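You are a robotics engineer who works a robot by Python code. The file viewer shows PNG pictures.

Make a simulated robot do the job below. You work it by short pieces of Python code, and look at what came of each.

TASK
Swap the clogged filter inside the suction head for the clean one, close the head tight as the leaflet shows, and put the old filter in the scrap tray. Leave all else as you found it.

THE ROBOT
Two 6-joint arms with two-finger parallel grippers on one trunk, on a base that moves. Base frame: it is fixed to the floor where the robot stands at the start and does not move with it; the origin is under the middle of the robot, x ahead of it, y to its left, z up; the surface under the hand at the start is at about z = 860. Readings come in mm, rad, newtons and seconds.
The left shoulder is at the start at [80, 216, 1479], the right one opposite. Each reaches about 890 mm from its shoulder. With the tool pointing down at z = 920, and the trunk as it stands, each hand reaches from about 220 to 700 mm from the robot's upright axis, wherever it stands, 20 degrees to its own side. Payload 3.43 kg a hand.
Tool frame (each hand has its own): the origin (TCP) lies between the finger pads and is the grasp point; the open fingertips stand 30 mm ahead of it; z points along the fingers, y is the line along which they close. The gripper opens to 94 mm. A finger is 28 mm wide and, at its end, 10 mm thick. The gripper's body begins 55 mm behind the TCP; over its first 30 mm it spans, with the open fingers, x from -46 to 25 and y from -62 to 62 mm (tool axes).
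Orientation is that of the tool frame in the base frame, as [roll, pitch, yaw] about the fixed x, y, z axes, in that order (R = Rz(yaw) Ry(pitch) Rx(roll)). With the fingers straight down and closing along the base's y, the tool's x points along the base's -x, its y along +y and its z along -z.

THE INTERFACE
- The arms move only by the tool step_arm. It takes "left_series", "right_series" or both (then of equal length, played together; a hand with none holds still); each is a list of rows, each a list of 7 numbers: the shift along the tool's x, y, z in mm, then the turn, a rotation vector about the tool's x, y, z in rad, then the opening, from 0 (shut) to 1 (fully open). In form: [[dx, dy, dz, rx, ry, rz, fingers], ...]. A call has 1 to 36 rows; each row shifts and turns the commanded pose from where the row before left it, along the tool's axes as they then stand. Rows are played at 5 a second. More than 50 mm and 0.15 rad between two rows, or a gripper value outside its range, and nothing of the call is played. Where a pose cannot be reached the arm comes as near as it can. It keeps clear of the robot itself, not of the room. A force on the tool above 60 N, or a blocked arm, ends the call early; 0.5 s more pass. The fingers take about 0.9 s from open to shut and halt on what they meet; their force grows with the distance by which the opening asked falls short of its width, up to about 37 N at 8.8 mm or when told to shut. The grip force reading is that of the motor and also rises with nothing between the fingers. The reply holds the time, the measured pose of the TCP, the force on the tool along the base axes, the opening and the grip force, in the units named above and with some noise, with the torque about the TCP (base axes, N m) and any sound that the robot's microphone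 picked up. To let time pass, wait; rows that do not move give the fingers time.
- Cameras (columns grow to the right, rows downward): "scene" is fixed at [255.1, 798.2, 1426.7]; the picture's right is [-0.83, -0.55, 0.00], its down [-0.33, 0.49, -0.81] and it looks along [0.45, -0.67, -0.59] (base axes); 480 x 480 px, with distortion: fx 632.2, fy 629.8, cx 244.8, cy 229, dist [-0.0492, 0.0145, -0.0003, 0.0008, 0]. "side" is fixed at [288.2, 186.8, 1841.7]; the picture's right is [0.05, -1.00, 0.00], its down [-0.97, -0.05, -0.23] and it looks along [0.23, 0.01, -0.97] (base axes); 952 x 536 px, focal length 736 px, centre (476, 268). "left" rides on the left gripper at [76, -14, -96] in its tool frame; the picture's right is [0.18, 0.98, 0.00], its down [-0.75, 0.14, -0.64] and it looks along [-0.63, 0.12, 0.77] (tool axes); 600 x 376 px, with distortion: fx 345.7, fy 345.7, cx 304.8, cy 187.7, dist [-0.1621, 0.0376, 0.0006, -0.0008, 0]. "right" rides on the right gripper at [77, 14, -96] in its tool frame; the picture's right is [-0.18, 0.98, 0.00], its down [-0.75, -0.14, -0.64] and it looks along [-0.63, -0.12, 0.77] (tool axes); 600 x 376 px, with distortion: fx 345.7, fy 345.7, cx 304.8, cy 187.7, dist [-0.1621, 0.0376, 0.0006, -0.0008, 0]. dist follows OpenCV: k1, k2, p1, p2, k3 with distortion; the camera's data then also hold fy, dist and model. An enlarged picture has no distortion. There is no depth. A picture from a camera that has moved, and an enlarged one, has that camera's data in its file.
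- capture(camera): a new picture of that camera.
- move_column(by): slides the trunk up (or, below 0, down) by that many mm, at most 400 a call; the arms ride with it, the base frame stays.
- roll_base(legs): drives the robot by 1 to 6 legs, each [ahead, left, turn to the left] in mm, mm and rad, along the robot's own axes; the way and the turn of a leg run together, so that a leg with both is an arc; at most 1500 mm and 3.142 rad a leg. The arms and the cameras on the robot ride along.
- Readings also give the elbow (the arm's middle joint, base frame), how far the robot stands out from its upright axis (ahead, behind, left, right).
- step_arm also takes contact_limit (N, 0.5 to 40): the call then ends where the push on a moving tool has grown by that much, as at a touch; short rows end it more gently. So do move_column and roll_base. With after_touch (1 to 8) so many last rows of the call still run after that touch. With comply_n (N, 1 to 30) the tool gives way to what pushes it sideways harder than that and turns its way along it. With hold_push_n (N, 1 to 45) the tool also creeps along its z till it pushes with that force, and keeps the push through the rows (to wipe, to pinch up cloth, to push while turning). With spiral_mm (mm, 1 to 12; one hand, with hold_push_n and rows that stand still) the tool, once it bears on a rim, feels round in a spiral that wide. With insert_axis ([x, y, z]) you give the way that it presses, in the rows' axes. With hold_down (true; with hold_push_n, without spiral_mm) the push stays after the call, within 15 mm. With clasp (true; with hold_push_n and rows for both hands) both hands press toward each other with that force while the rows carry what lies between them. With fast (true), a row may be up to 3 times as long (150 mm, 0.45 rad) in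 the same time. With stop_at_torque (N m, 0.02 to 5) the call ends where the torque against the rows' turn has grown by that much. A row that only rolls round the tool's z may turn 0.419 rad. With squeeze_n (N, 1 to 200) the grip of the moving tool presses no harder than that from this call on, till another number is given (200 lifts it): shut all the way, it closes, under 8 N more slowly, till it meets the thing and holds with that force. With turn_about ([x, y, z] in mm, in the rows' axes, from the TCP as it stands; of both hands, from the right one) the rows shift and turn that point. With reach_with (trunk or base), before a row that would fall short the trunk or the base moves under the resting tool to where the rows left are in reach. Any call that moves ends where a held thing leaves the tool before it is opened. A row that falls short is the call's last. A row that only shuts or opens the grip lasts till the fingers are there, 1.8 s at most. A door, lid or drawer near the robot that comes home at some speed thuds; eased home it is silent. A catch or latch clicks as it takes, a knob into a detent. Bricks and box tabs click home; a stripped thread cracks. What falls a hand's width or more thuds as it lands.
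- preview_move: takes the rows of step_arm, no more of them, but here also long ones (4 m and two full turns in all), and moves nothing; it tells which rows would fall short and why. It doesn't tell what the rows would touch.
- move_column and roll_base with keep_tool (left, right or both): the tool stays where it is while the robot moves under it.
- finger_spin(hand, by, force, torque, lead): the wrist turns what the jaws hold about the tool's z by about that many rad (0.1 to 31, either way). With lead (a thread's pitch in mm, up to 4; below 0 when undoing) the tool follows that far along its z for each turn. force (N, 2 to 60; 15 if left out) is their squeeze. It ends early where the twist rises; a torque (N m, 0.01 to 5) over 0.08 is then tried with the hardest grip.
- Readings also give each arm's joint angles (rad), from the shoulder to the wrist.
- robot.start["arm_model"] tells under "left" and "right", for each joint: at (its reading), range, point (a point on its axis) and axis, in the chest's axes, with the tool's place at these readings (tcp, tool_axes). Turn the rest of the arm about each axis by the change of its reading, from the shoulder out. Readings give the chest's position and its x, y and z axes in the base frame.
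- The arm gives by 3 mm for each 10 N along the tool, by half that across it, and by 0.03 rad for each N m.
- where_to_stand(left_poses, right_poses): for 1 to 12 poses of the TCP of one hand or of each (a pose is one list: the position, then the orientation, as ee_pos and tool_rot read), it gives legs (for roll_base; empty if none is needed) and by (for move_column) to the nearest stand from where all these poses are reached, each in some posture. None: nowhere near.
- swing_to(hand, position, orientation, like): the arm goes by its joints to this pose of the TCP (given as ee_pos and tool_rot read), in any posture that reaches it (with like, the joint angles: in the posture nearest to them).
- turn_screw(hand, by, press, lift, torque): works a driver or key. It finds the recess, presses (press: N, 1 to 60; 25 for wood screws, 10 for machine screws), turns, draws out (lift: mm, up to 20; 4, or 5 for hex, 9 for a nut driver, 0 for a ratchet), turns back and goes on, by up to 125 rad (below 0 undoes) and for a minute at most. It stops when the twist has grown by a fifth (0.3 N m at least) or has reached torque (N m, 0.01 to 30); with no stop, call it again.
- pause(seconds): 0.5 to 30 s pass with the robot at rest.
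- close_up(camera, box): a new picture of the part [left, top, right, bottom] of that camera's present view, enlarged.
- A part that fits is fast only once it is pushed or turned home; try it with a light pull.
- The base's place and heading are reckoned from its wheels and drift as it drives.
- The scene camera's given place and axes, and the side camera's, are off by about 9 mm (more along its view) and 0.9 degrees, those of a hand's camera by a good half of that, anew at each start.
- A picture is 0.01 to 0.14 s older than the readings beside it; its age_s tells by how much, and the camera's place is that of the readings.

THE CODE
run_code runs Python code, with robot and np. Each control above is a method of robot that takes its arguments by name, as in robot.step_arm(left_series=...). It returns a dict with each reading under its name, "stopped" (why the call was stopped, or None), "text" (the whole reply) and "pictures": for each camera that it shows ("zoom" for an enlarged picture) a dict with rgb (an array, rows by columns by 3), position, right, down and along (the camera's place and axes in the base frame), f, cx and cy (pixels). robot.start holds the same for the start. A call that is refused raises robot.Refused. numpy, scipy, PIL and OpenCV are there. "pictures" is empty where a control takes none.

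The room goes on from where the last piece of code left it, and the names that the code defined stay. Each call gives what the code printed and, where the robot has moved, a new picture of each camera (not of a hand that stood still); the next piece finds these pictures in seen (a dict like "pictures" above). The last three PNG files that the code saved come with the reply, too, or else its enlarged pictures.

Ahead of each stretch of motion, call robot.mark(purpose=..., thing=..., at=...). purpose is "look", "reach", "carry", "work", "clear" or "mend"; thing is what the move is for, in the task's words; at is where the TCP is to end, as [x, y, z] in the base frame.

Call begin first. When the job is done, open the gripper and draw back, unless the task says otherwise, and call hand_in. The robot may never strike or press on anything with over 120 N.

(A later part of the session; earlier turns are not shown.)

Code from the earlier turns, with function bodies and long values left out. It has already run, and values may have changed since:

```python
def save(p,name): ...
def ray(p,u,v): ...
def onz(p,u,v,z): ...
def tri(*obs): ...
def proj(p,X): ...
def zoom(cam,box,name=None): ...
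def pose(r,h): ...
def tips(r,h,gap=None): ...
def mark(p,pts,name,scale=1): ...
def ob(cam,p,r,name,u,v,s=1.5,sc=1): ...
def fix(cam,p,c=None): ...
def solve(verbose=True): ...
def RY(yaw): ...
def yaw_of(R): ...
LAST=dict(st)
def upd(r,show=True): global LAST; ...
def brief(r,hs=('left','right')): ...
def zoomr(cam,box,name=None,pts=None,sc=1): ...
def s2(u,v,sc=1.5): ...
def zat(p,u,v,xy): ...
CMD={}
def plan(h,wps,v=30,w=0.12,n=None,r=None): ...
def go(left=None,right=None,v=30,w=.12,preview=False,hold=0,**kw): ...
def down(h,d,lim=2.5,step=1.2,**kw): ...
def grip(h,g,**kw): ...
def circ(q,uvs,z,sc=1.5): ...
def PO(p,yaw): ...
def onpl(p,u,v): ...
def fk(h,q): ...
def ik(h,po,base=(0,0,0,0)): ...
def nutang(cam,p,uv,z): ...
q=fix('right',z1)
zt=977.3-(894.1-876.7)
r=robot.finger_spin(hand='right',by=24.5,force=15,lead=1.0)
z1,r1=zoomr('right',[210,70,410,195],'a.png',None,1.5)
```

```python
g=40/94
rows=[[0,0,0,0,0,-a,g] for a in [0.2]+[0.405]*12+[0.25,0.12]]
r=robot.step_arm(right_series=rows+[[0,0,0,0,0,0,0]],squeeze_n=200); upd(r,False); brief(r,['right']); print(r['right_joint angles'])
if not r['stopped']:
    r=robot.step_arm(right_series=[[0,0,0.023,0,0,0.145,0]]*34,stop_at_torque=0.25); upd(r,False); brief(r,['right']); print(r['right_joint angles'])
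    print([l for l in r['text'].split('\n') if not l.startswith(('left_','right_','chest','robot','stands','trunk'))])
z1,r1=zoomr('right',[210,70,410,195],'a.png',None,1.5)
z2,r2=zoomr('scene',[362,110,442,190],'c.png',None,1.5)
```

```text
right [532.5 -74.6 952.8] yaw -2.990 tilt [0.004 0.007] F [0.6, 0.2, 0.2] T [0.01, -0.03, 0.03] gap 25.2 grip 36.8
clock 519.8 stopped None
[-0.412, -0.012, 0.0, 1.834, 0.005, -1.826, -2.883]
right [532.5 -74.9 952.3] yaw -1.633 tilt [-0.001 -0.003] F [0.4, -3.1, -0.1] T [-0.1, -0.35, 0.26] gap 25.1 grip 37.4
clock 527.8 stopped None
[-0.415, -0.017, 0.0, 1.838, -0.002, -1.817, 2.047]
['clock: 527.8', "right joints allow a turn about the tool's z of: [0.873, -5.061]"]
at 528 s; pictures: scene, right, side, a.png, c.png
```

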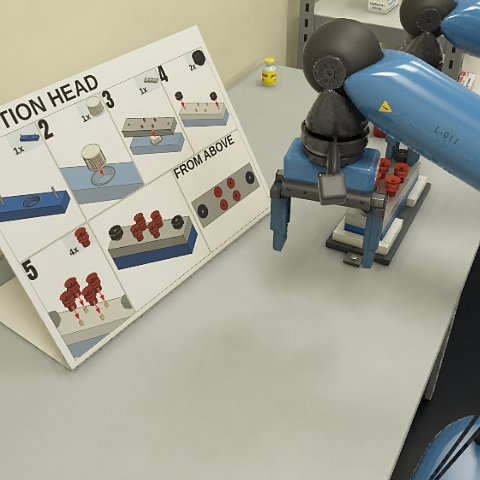

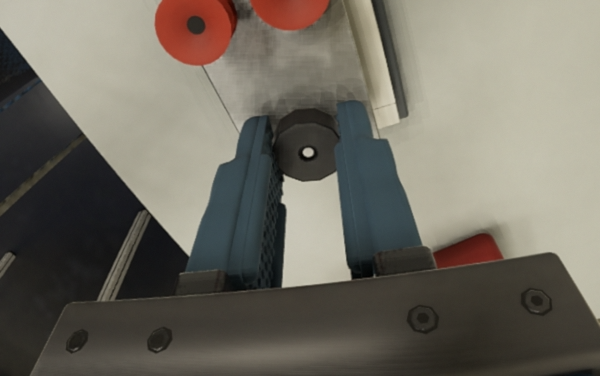

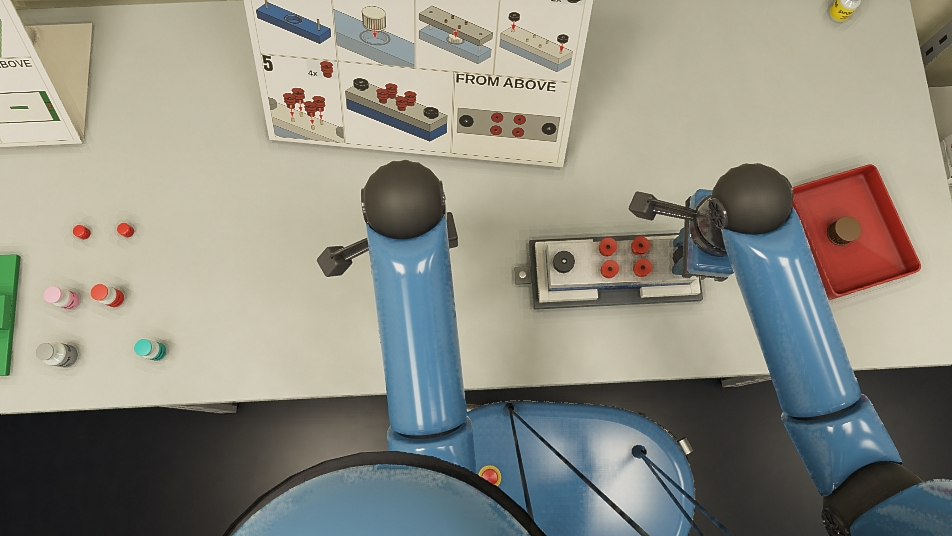

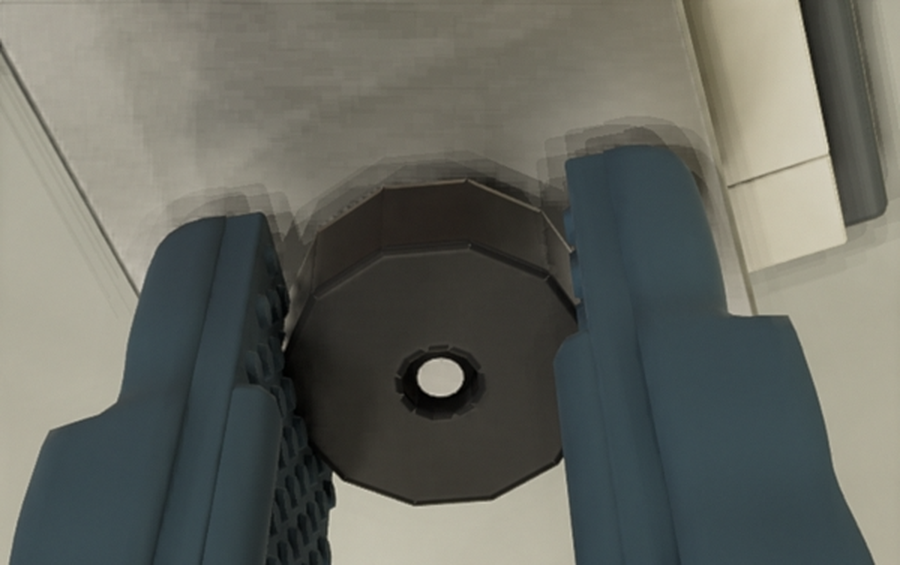

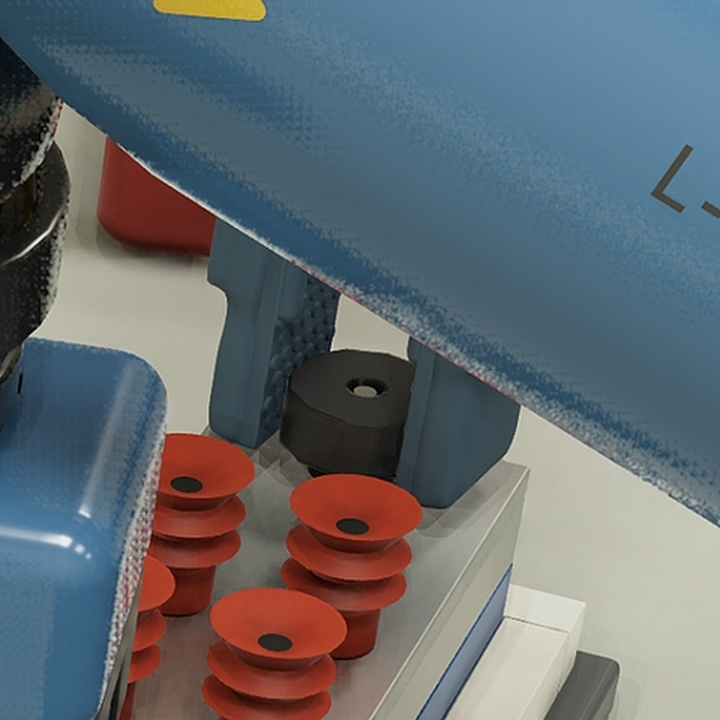

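```python
r=robot.step_arm(right_series=[[0,0,0.008,0,0,0.05,0]]*17,stop_at_torque=0.23); upd(r,False); brief(r,['right']); print(r['right_joint angles'])
print([l for l in r['text'].split('\n') if not l.startswith(('left_','right_','chest','robot','stands','trunk'))])
z1,r1=zoomr('right',[210,70,410,195],'a.png',None,1.5)
```

```text
right [531.5 -75.1 952.6] yaw -2.468 tilt [-0.003  0.004] F [-1.6, 0.7, 0.5] T [-0.27, -0.18, 0.31] gap 25.1 grip 36.5
clock 531.9 stopped None
[-0.415, -0.012, 0.0, 1.833, 0.0, -1.824, 2.883]
['clock: 531.9', "right joints allow a turn about the tool's z of: [0.0, -5.76]"]
at 532 s; pictures: scene, right, side, a.png
```

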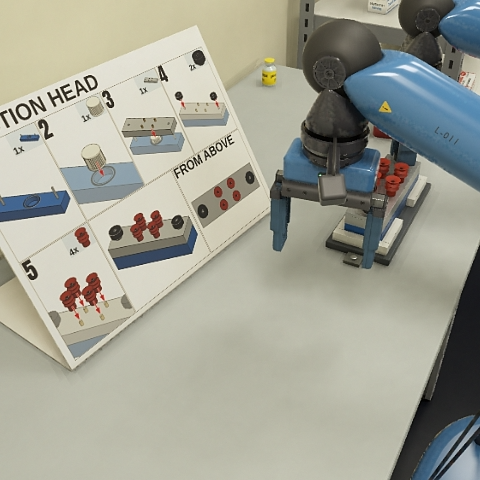

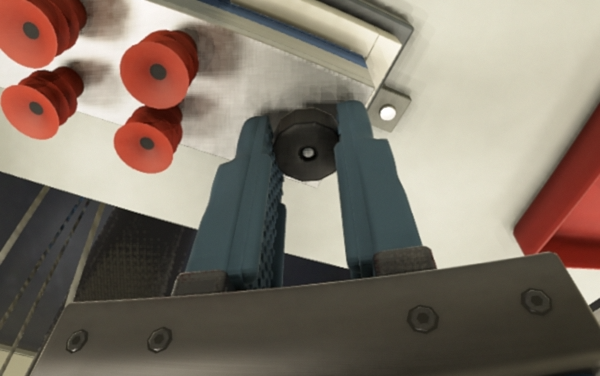

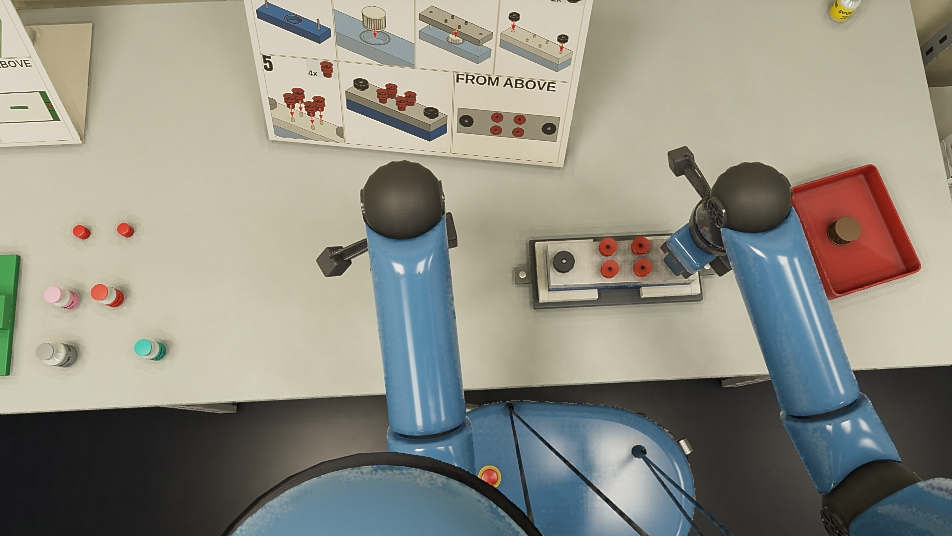

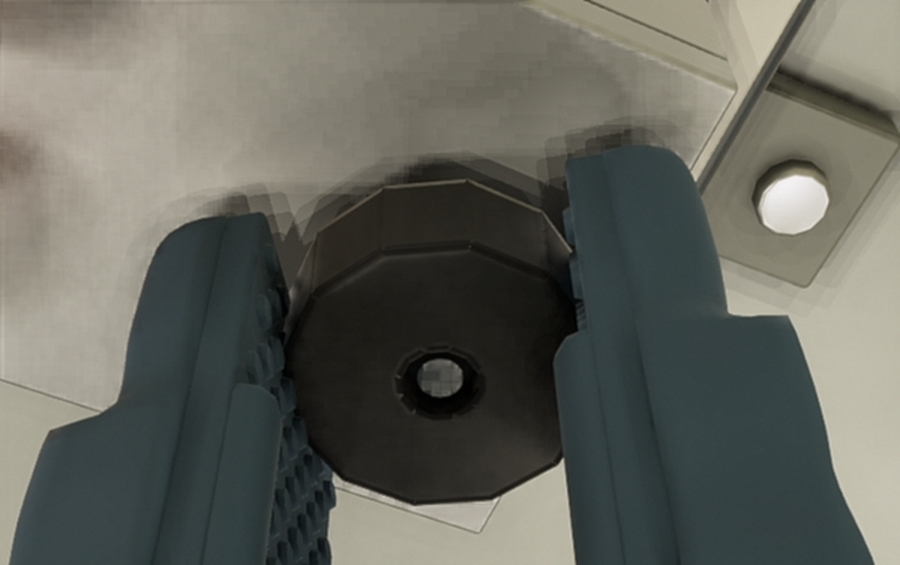

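```python
g=36/94
r=robot.step_arm(right_series=[[0,0,0,0,0,0,g]]+[[0,0,0,0,0,-a,g] for a in (0.25,0.4,0.4,0.35,0.17)]+[[0,0,0,0,0,0,0]]); upd(r,False); brief(r,['right'])
y0=yaw_of(pose(r,'right')[1])
if not r['stopped']:
    r=robot.step_arm(right_series=[[0,0,0.008,0,0,0.05,0]]*28,stop_at_torque=0.48); upd(r,False); brief(r,['right']); print('turned',y0-yaw_of(pose(r,'right')[1]))
    print([l for l in r['text'].split('\n') if not l.startswith(('left_','right_','chest','robot','stands','trunk'))])
z1,r1=zoomr('right',[210,70,410,195],'a.png',None,1.5)
z2,r2=zoomr('scene',[362,110,442,190],'c.png',None,1.5)
```

```text
right [531.8 -75.5 954.8] yaw -0.918 tilt [0.001 0.008] F [0.3, 0.1, 0.0] T [-0.07, 0.21, 0.1] gap 25.1 grip 37.0
clock 534.6 stopped None
right [531.9 -75.7 954.7] yaw -1.758 tilt [0.009 0.002] F [-1.3, -0.3, 0.5] T [-0.07, -0.01, -0.26] gap 25.1 grip 36.5
clock 540.3 stopped stopped in row 19 (right hand): the torque grew by the amount asked; the commanded pose is now the measured one
turned 0.8400024073483753
['clock: 540.3', "right joints allow a turn about the tool's z of: [0.698, -5.061]", 'stopped in row 19 (right hand): the torque grew by the amount asked; the commanded pose is now the measured one']
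at 540 s; pictures: scene, right, side, a.png, c.png
```

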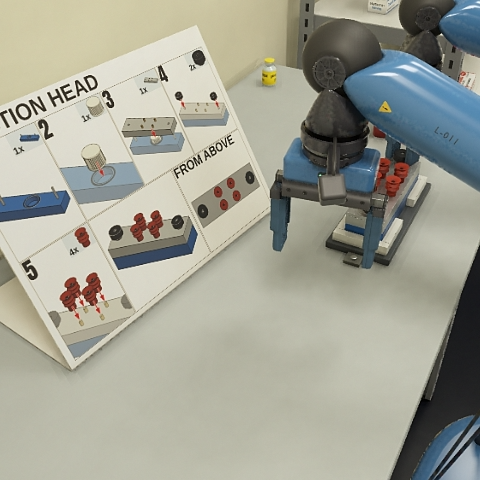

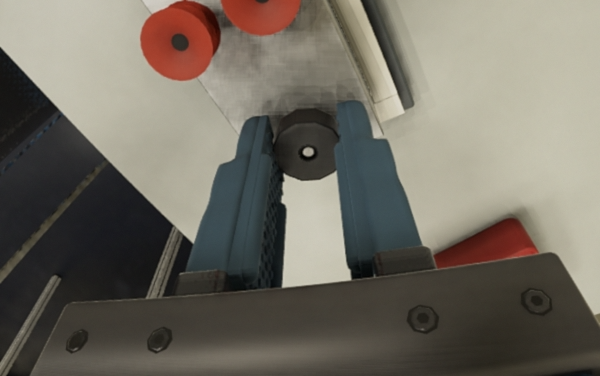

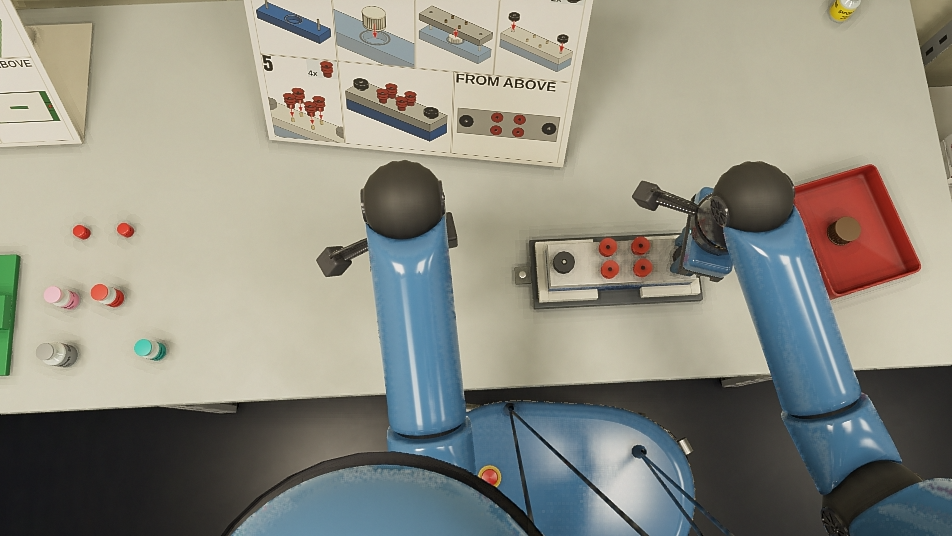

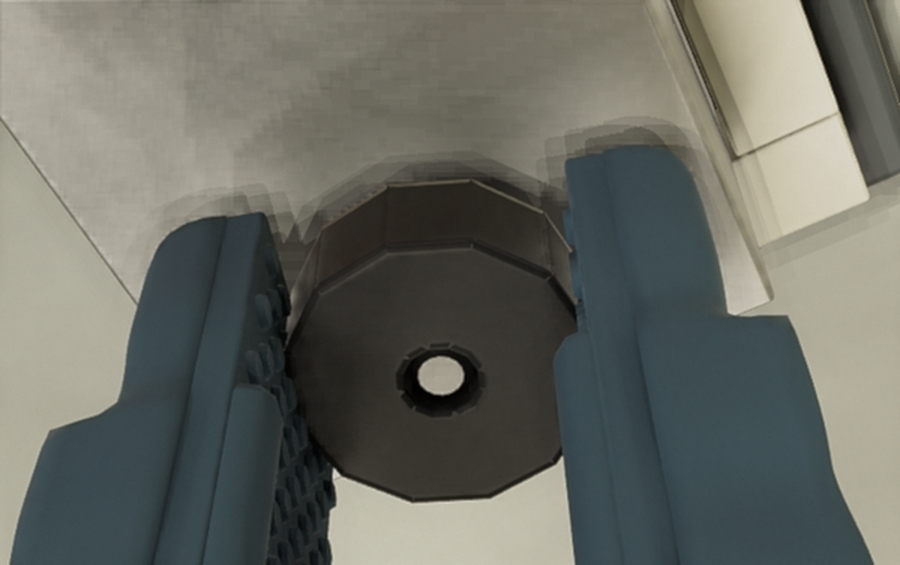

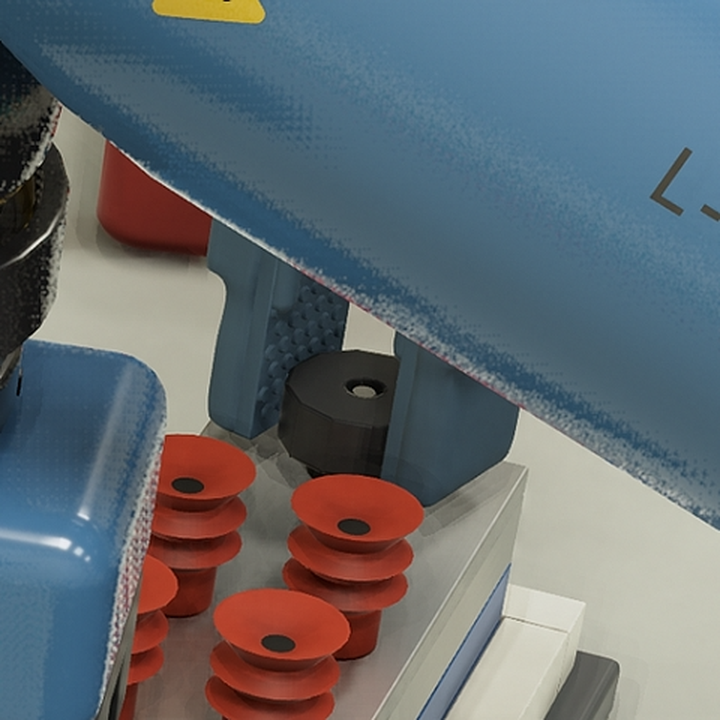

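```python
P,R=pose(LAST,'right'); CMD['right']=(P.copy(),R.copy()); yr=yaw_of(R)
robot.mark(purpose='clear',thing='right thumb nut',at=[470.,-240.,1005.])
grip('right',44)
r=go(right=[([P[0],P[1]-1,984],yr,44),([515,-140,1003],-1.35,70),([470,-240,1005],-0.7,94)],v=30,w=.13,hold=1)
zs2,rs2=zoomr('side',[500,200,730,330],'b.png')
z2,r2=zoomr('scene',[340,130,450,240],'c.png',None,1.5)
z1,r1=zoomr('left',[150,150,350,275],'a.png',None,1.5)
```

```text
right [532.1 -75.7 954.4] yaw -1.749 tilt [0.009 0.004] F [0.5, -0.7, -0.8] T [-0.01, 0.04, -0.01] gap 44.1 grip 0.0
clock 541.1 stopped None
right [ 472.4 -239.5 1004.6] yaw -0.697 tilt [-0.003 -0.001] F [-0.1, -0.1, 0.7] T [0.02, -0.01, 0.01] gap 92.0 grip 0.1
clock 544.2 stopped None
at 544 s; pictures: scene, right, side, b.png, c.png, a.png
```

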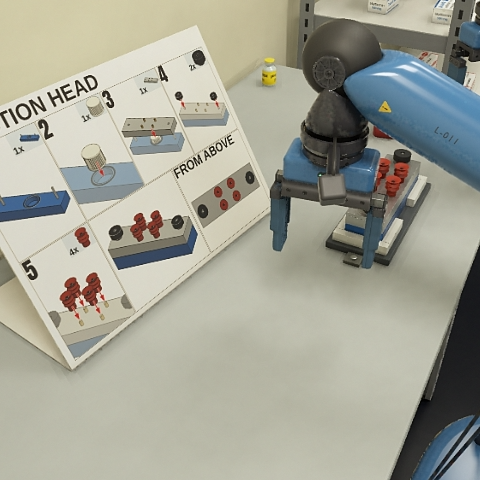

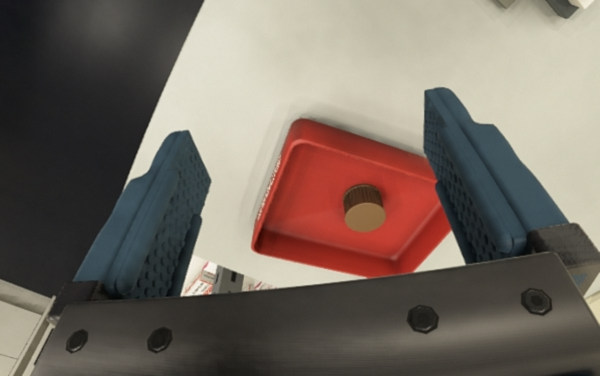

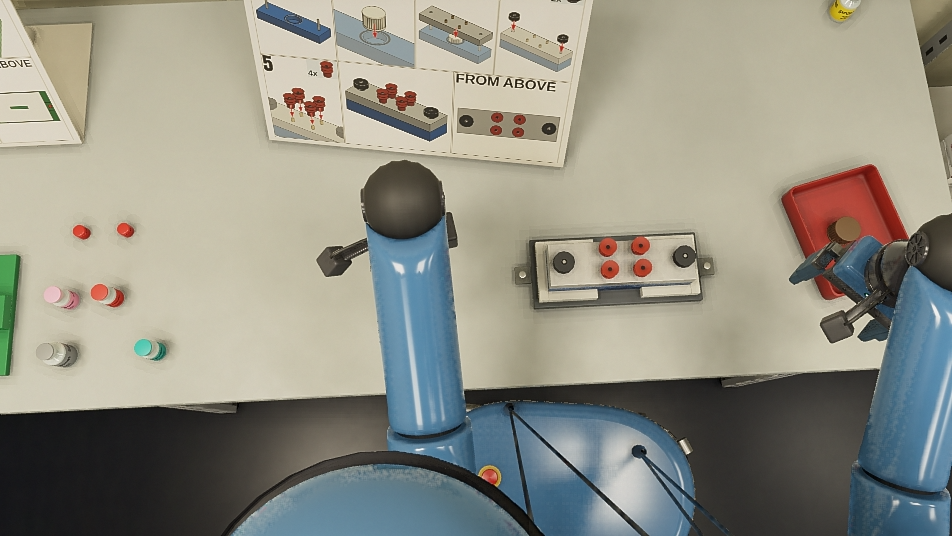

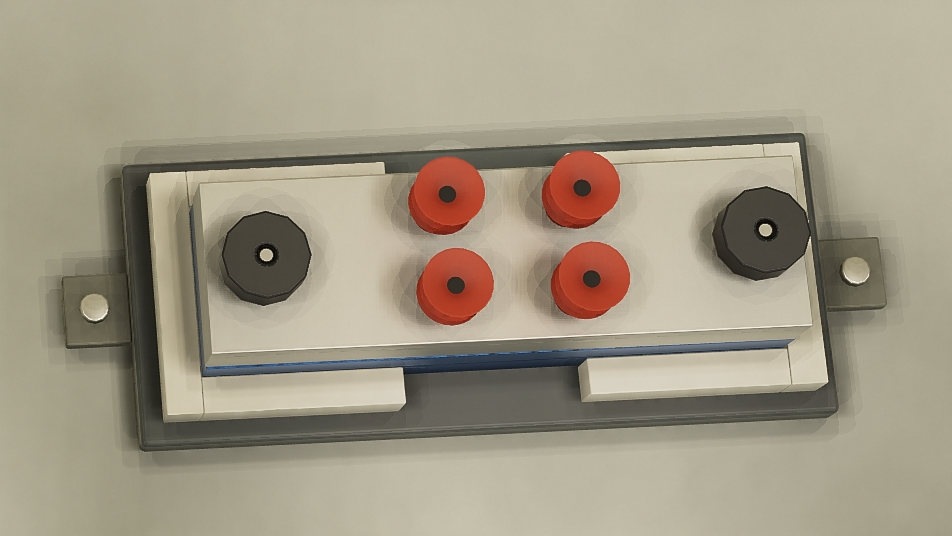

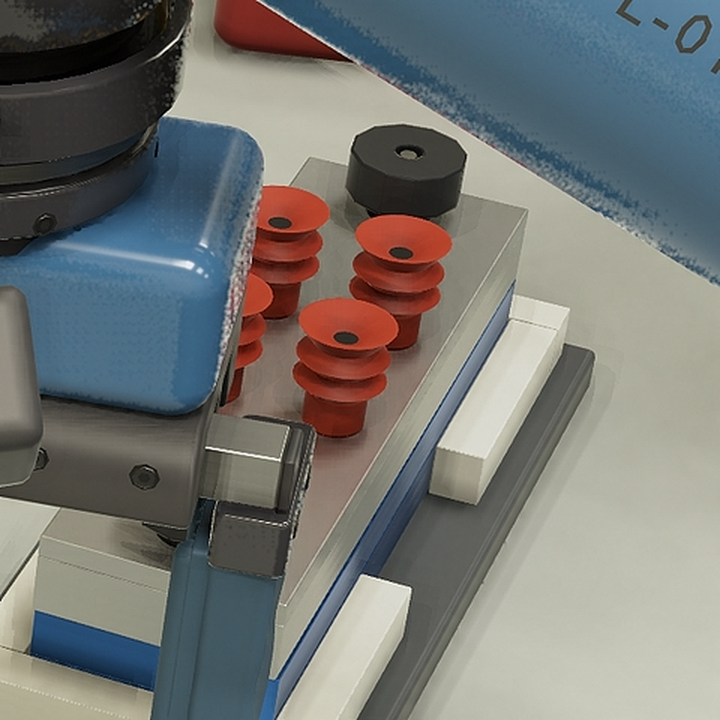

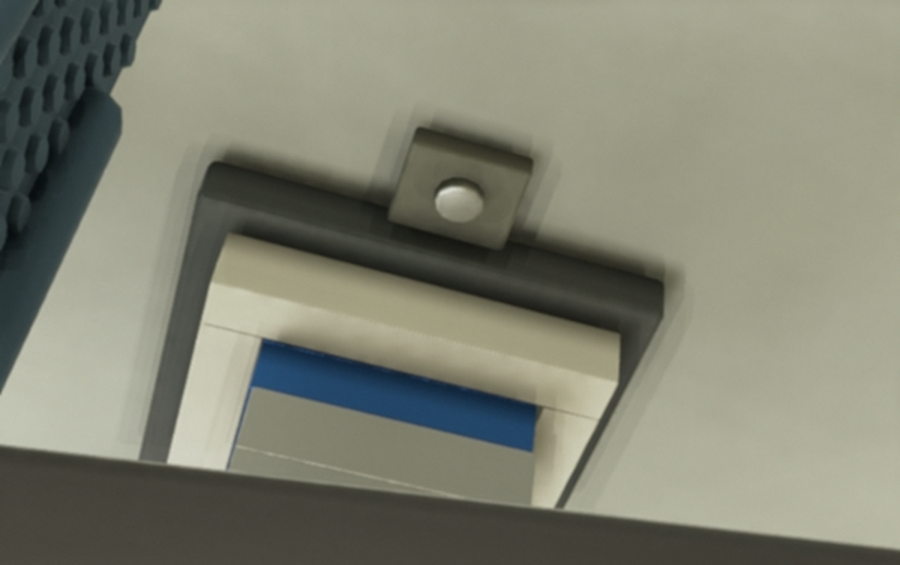

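Request:
hand_in()

```text
Handed in.
```

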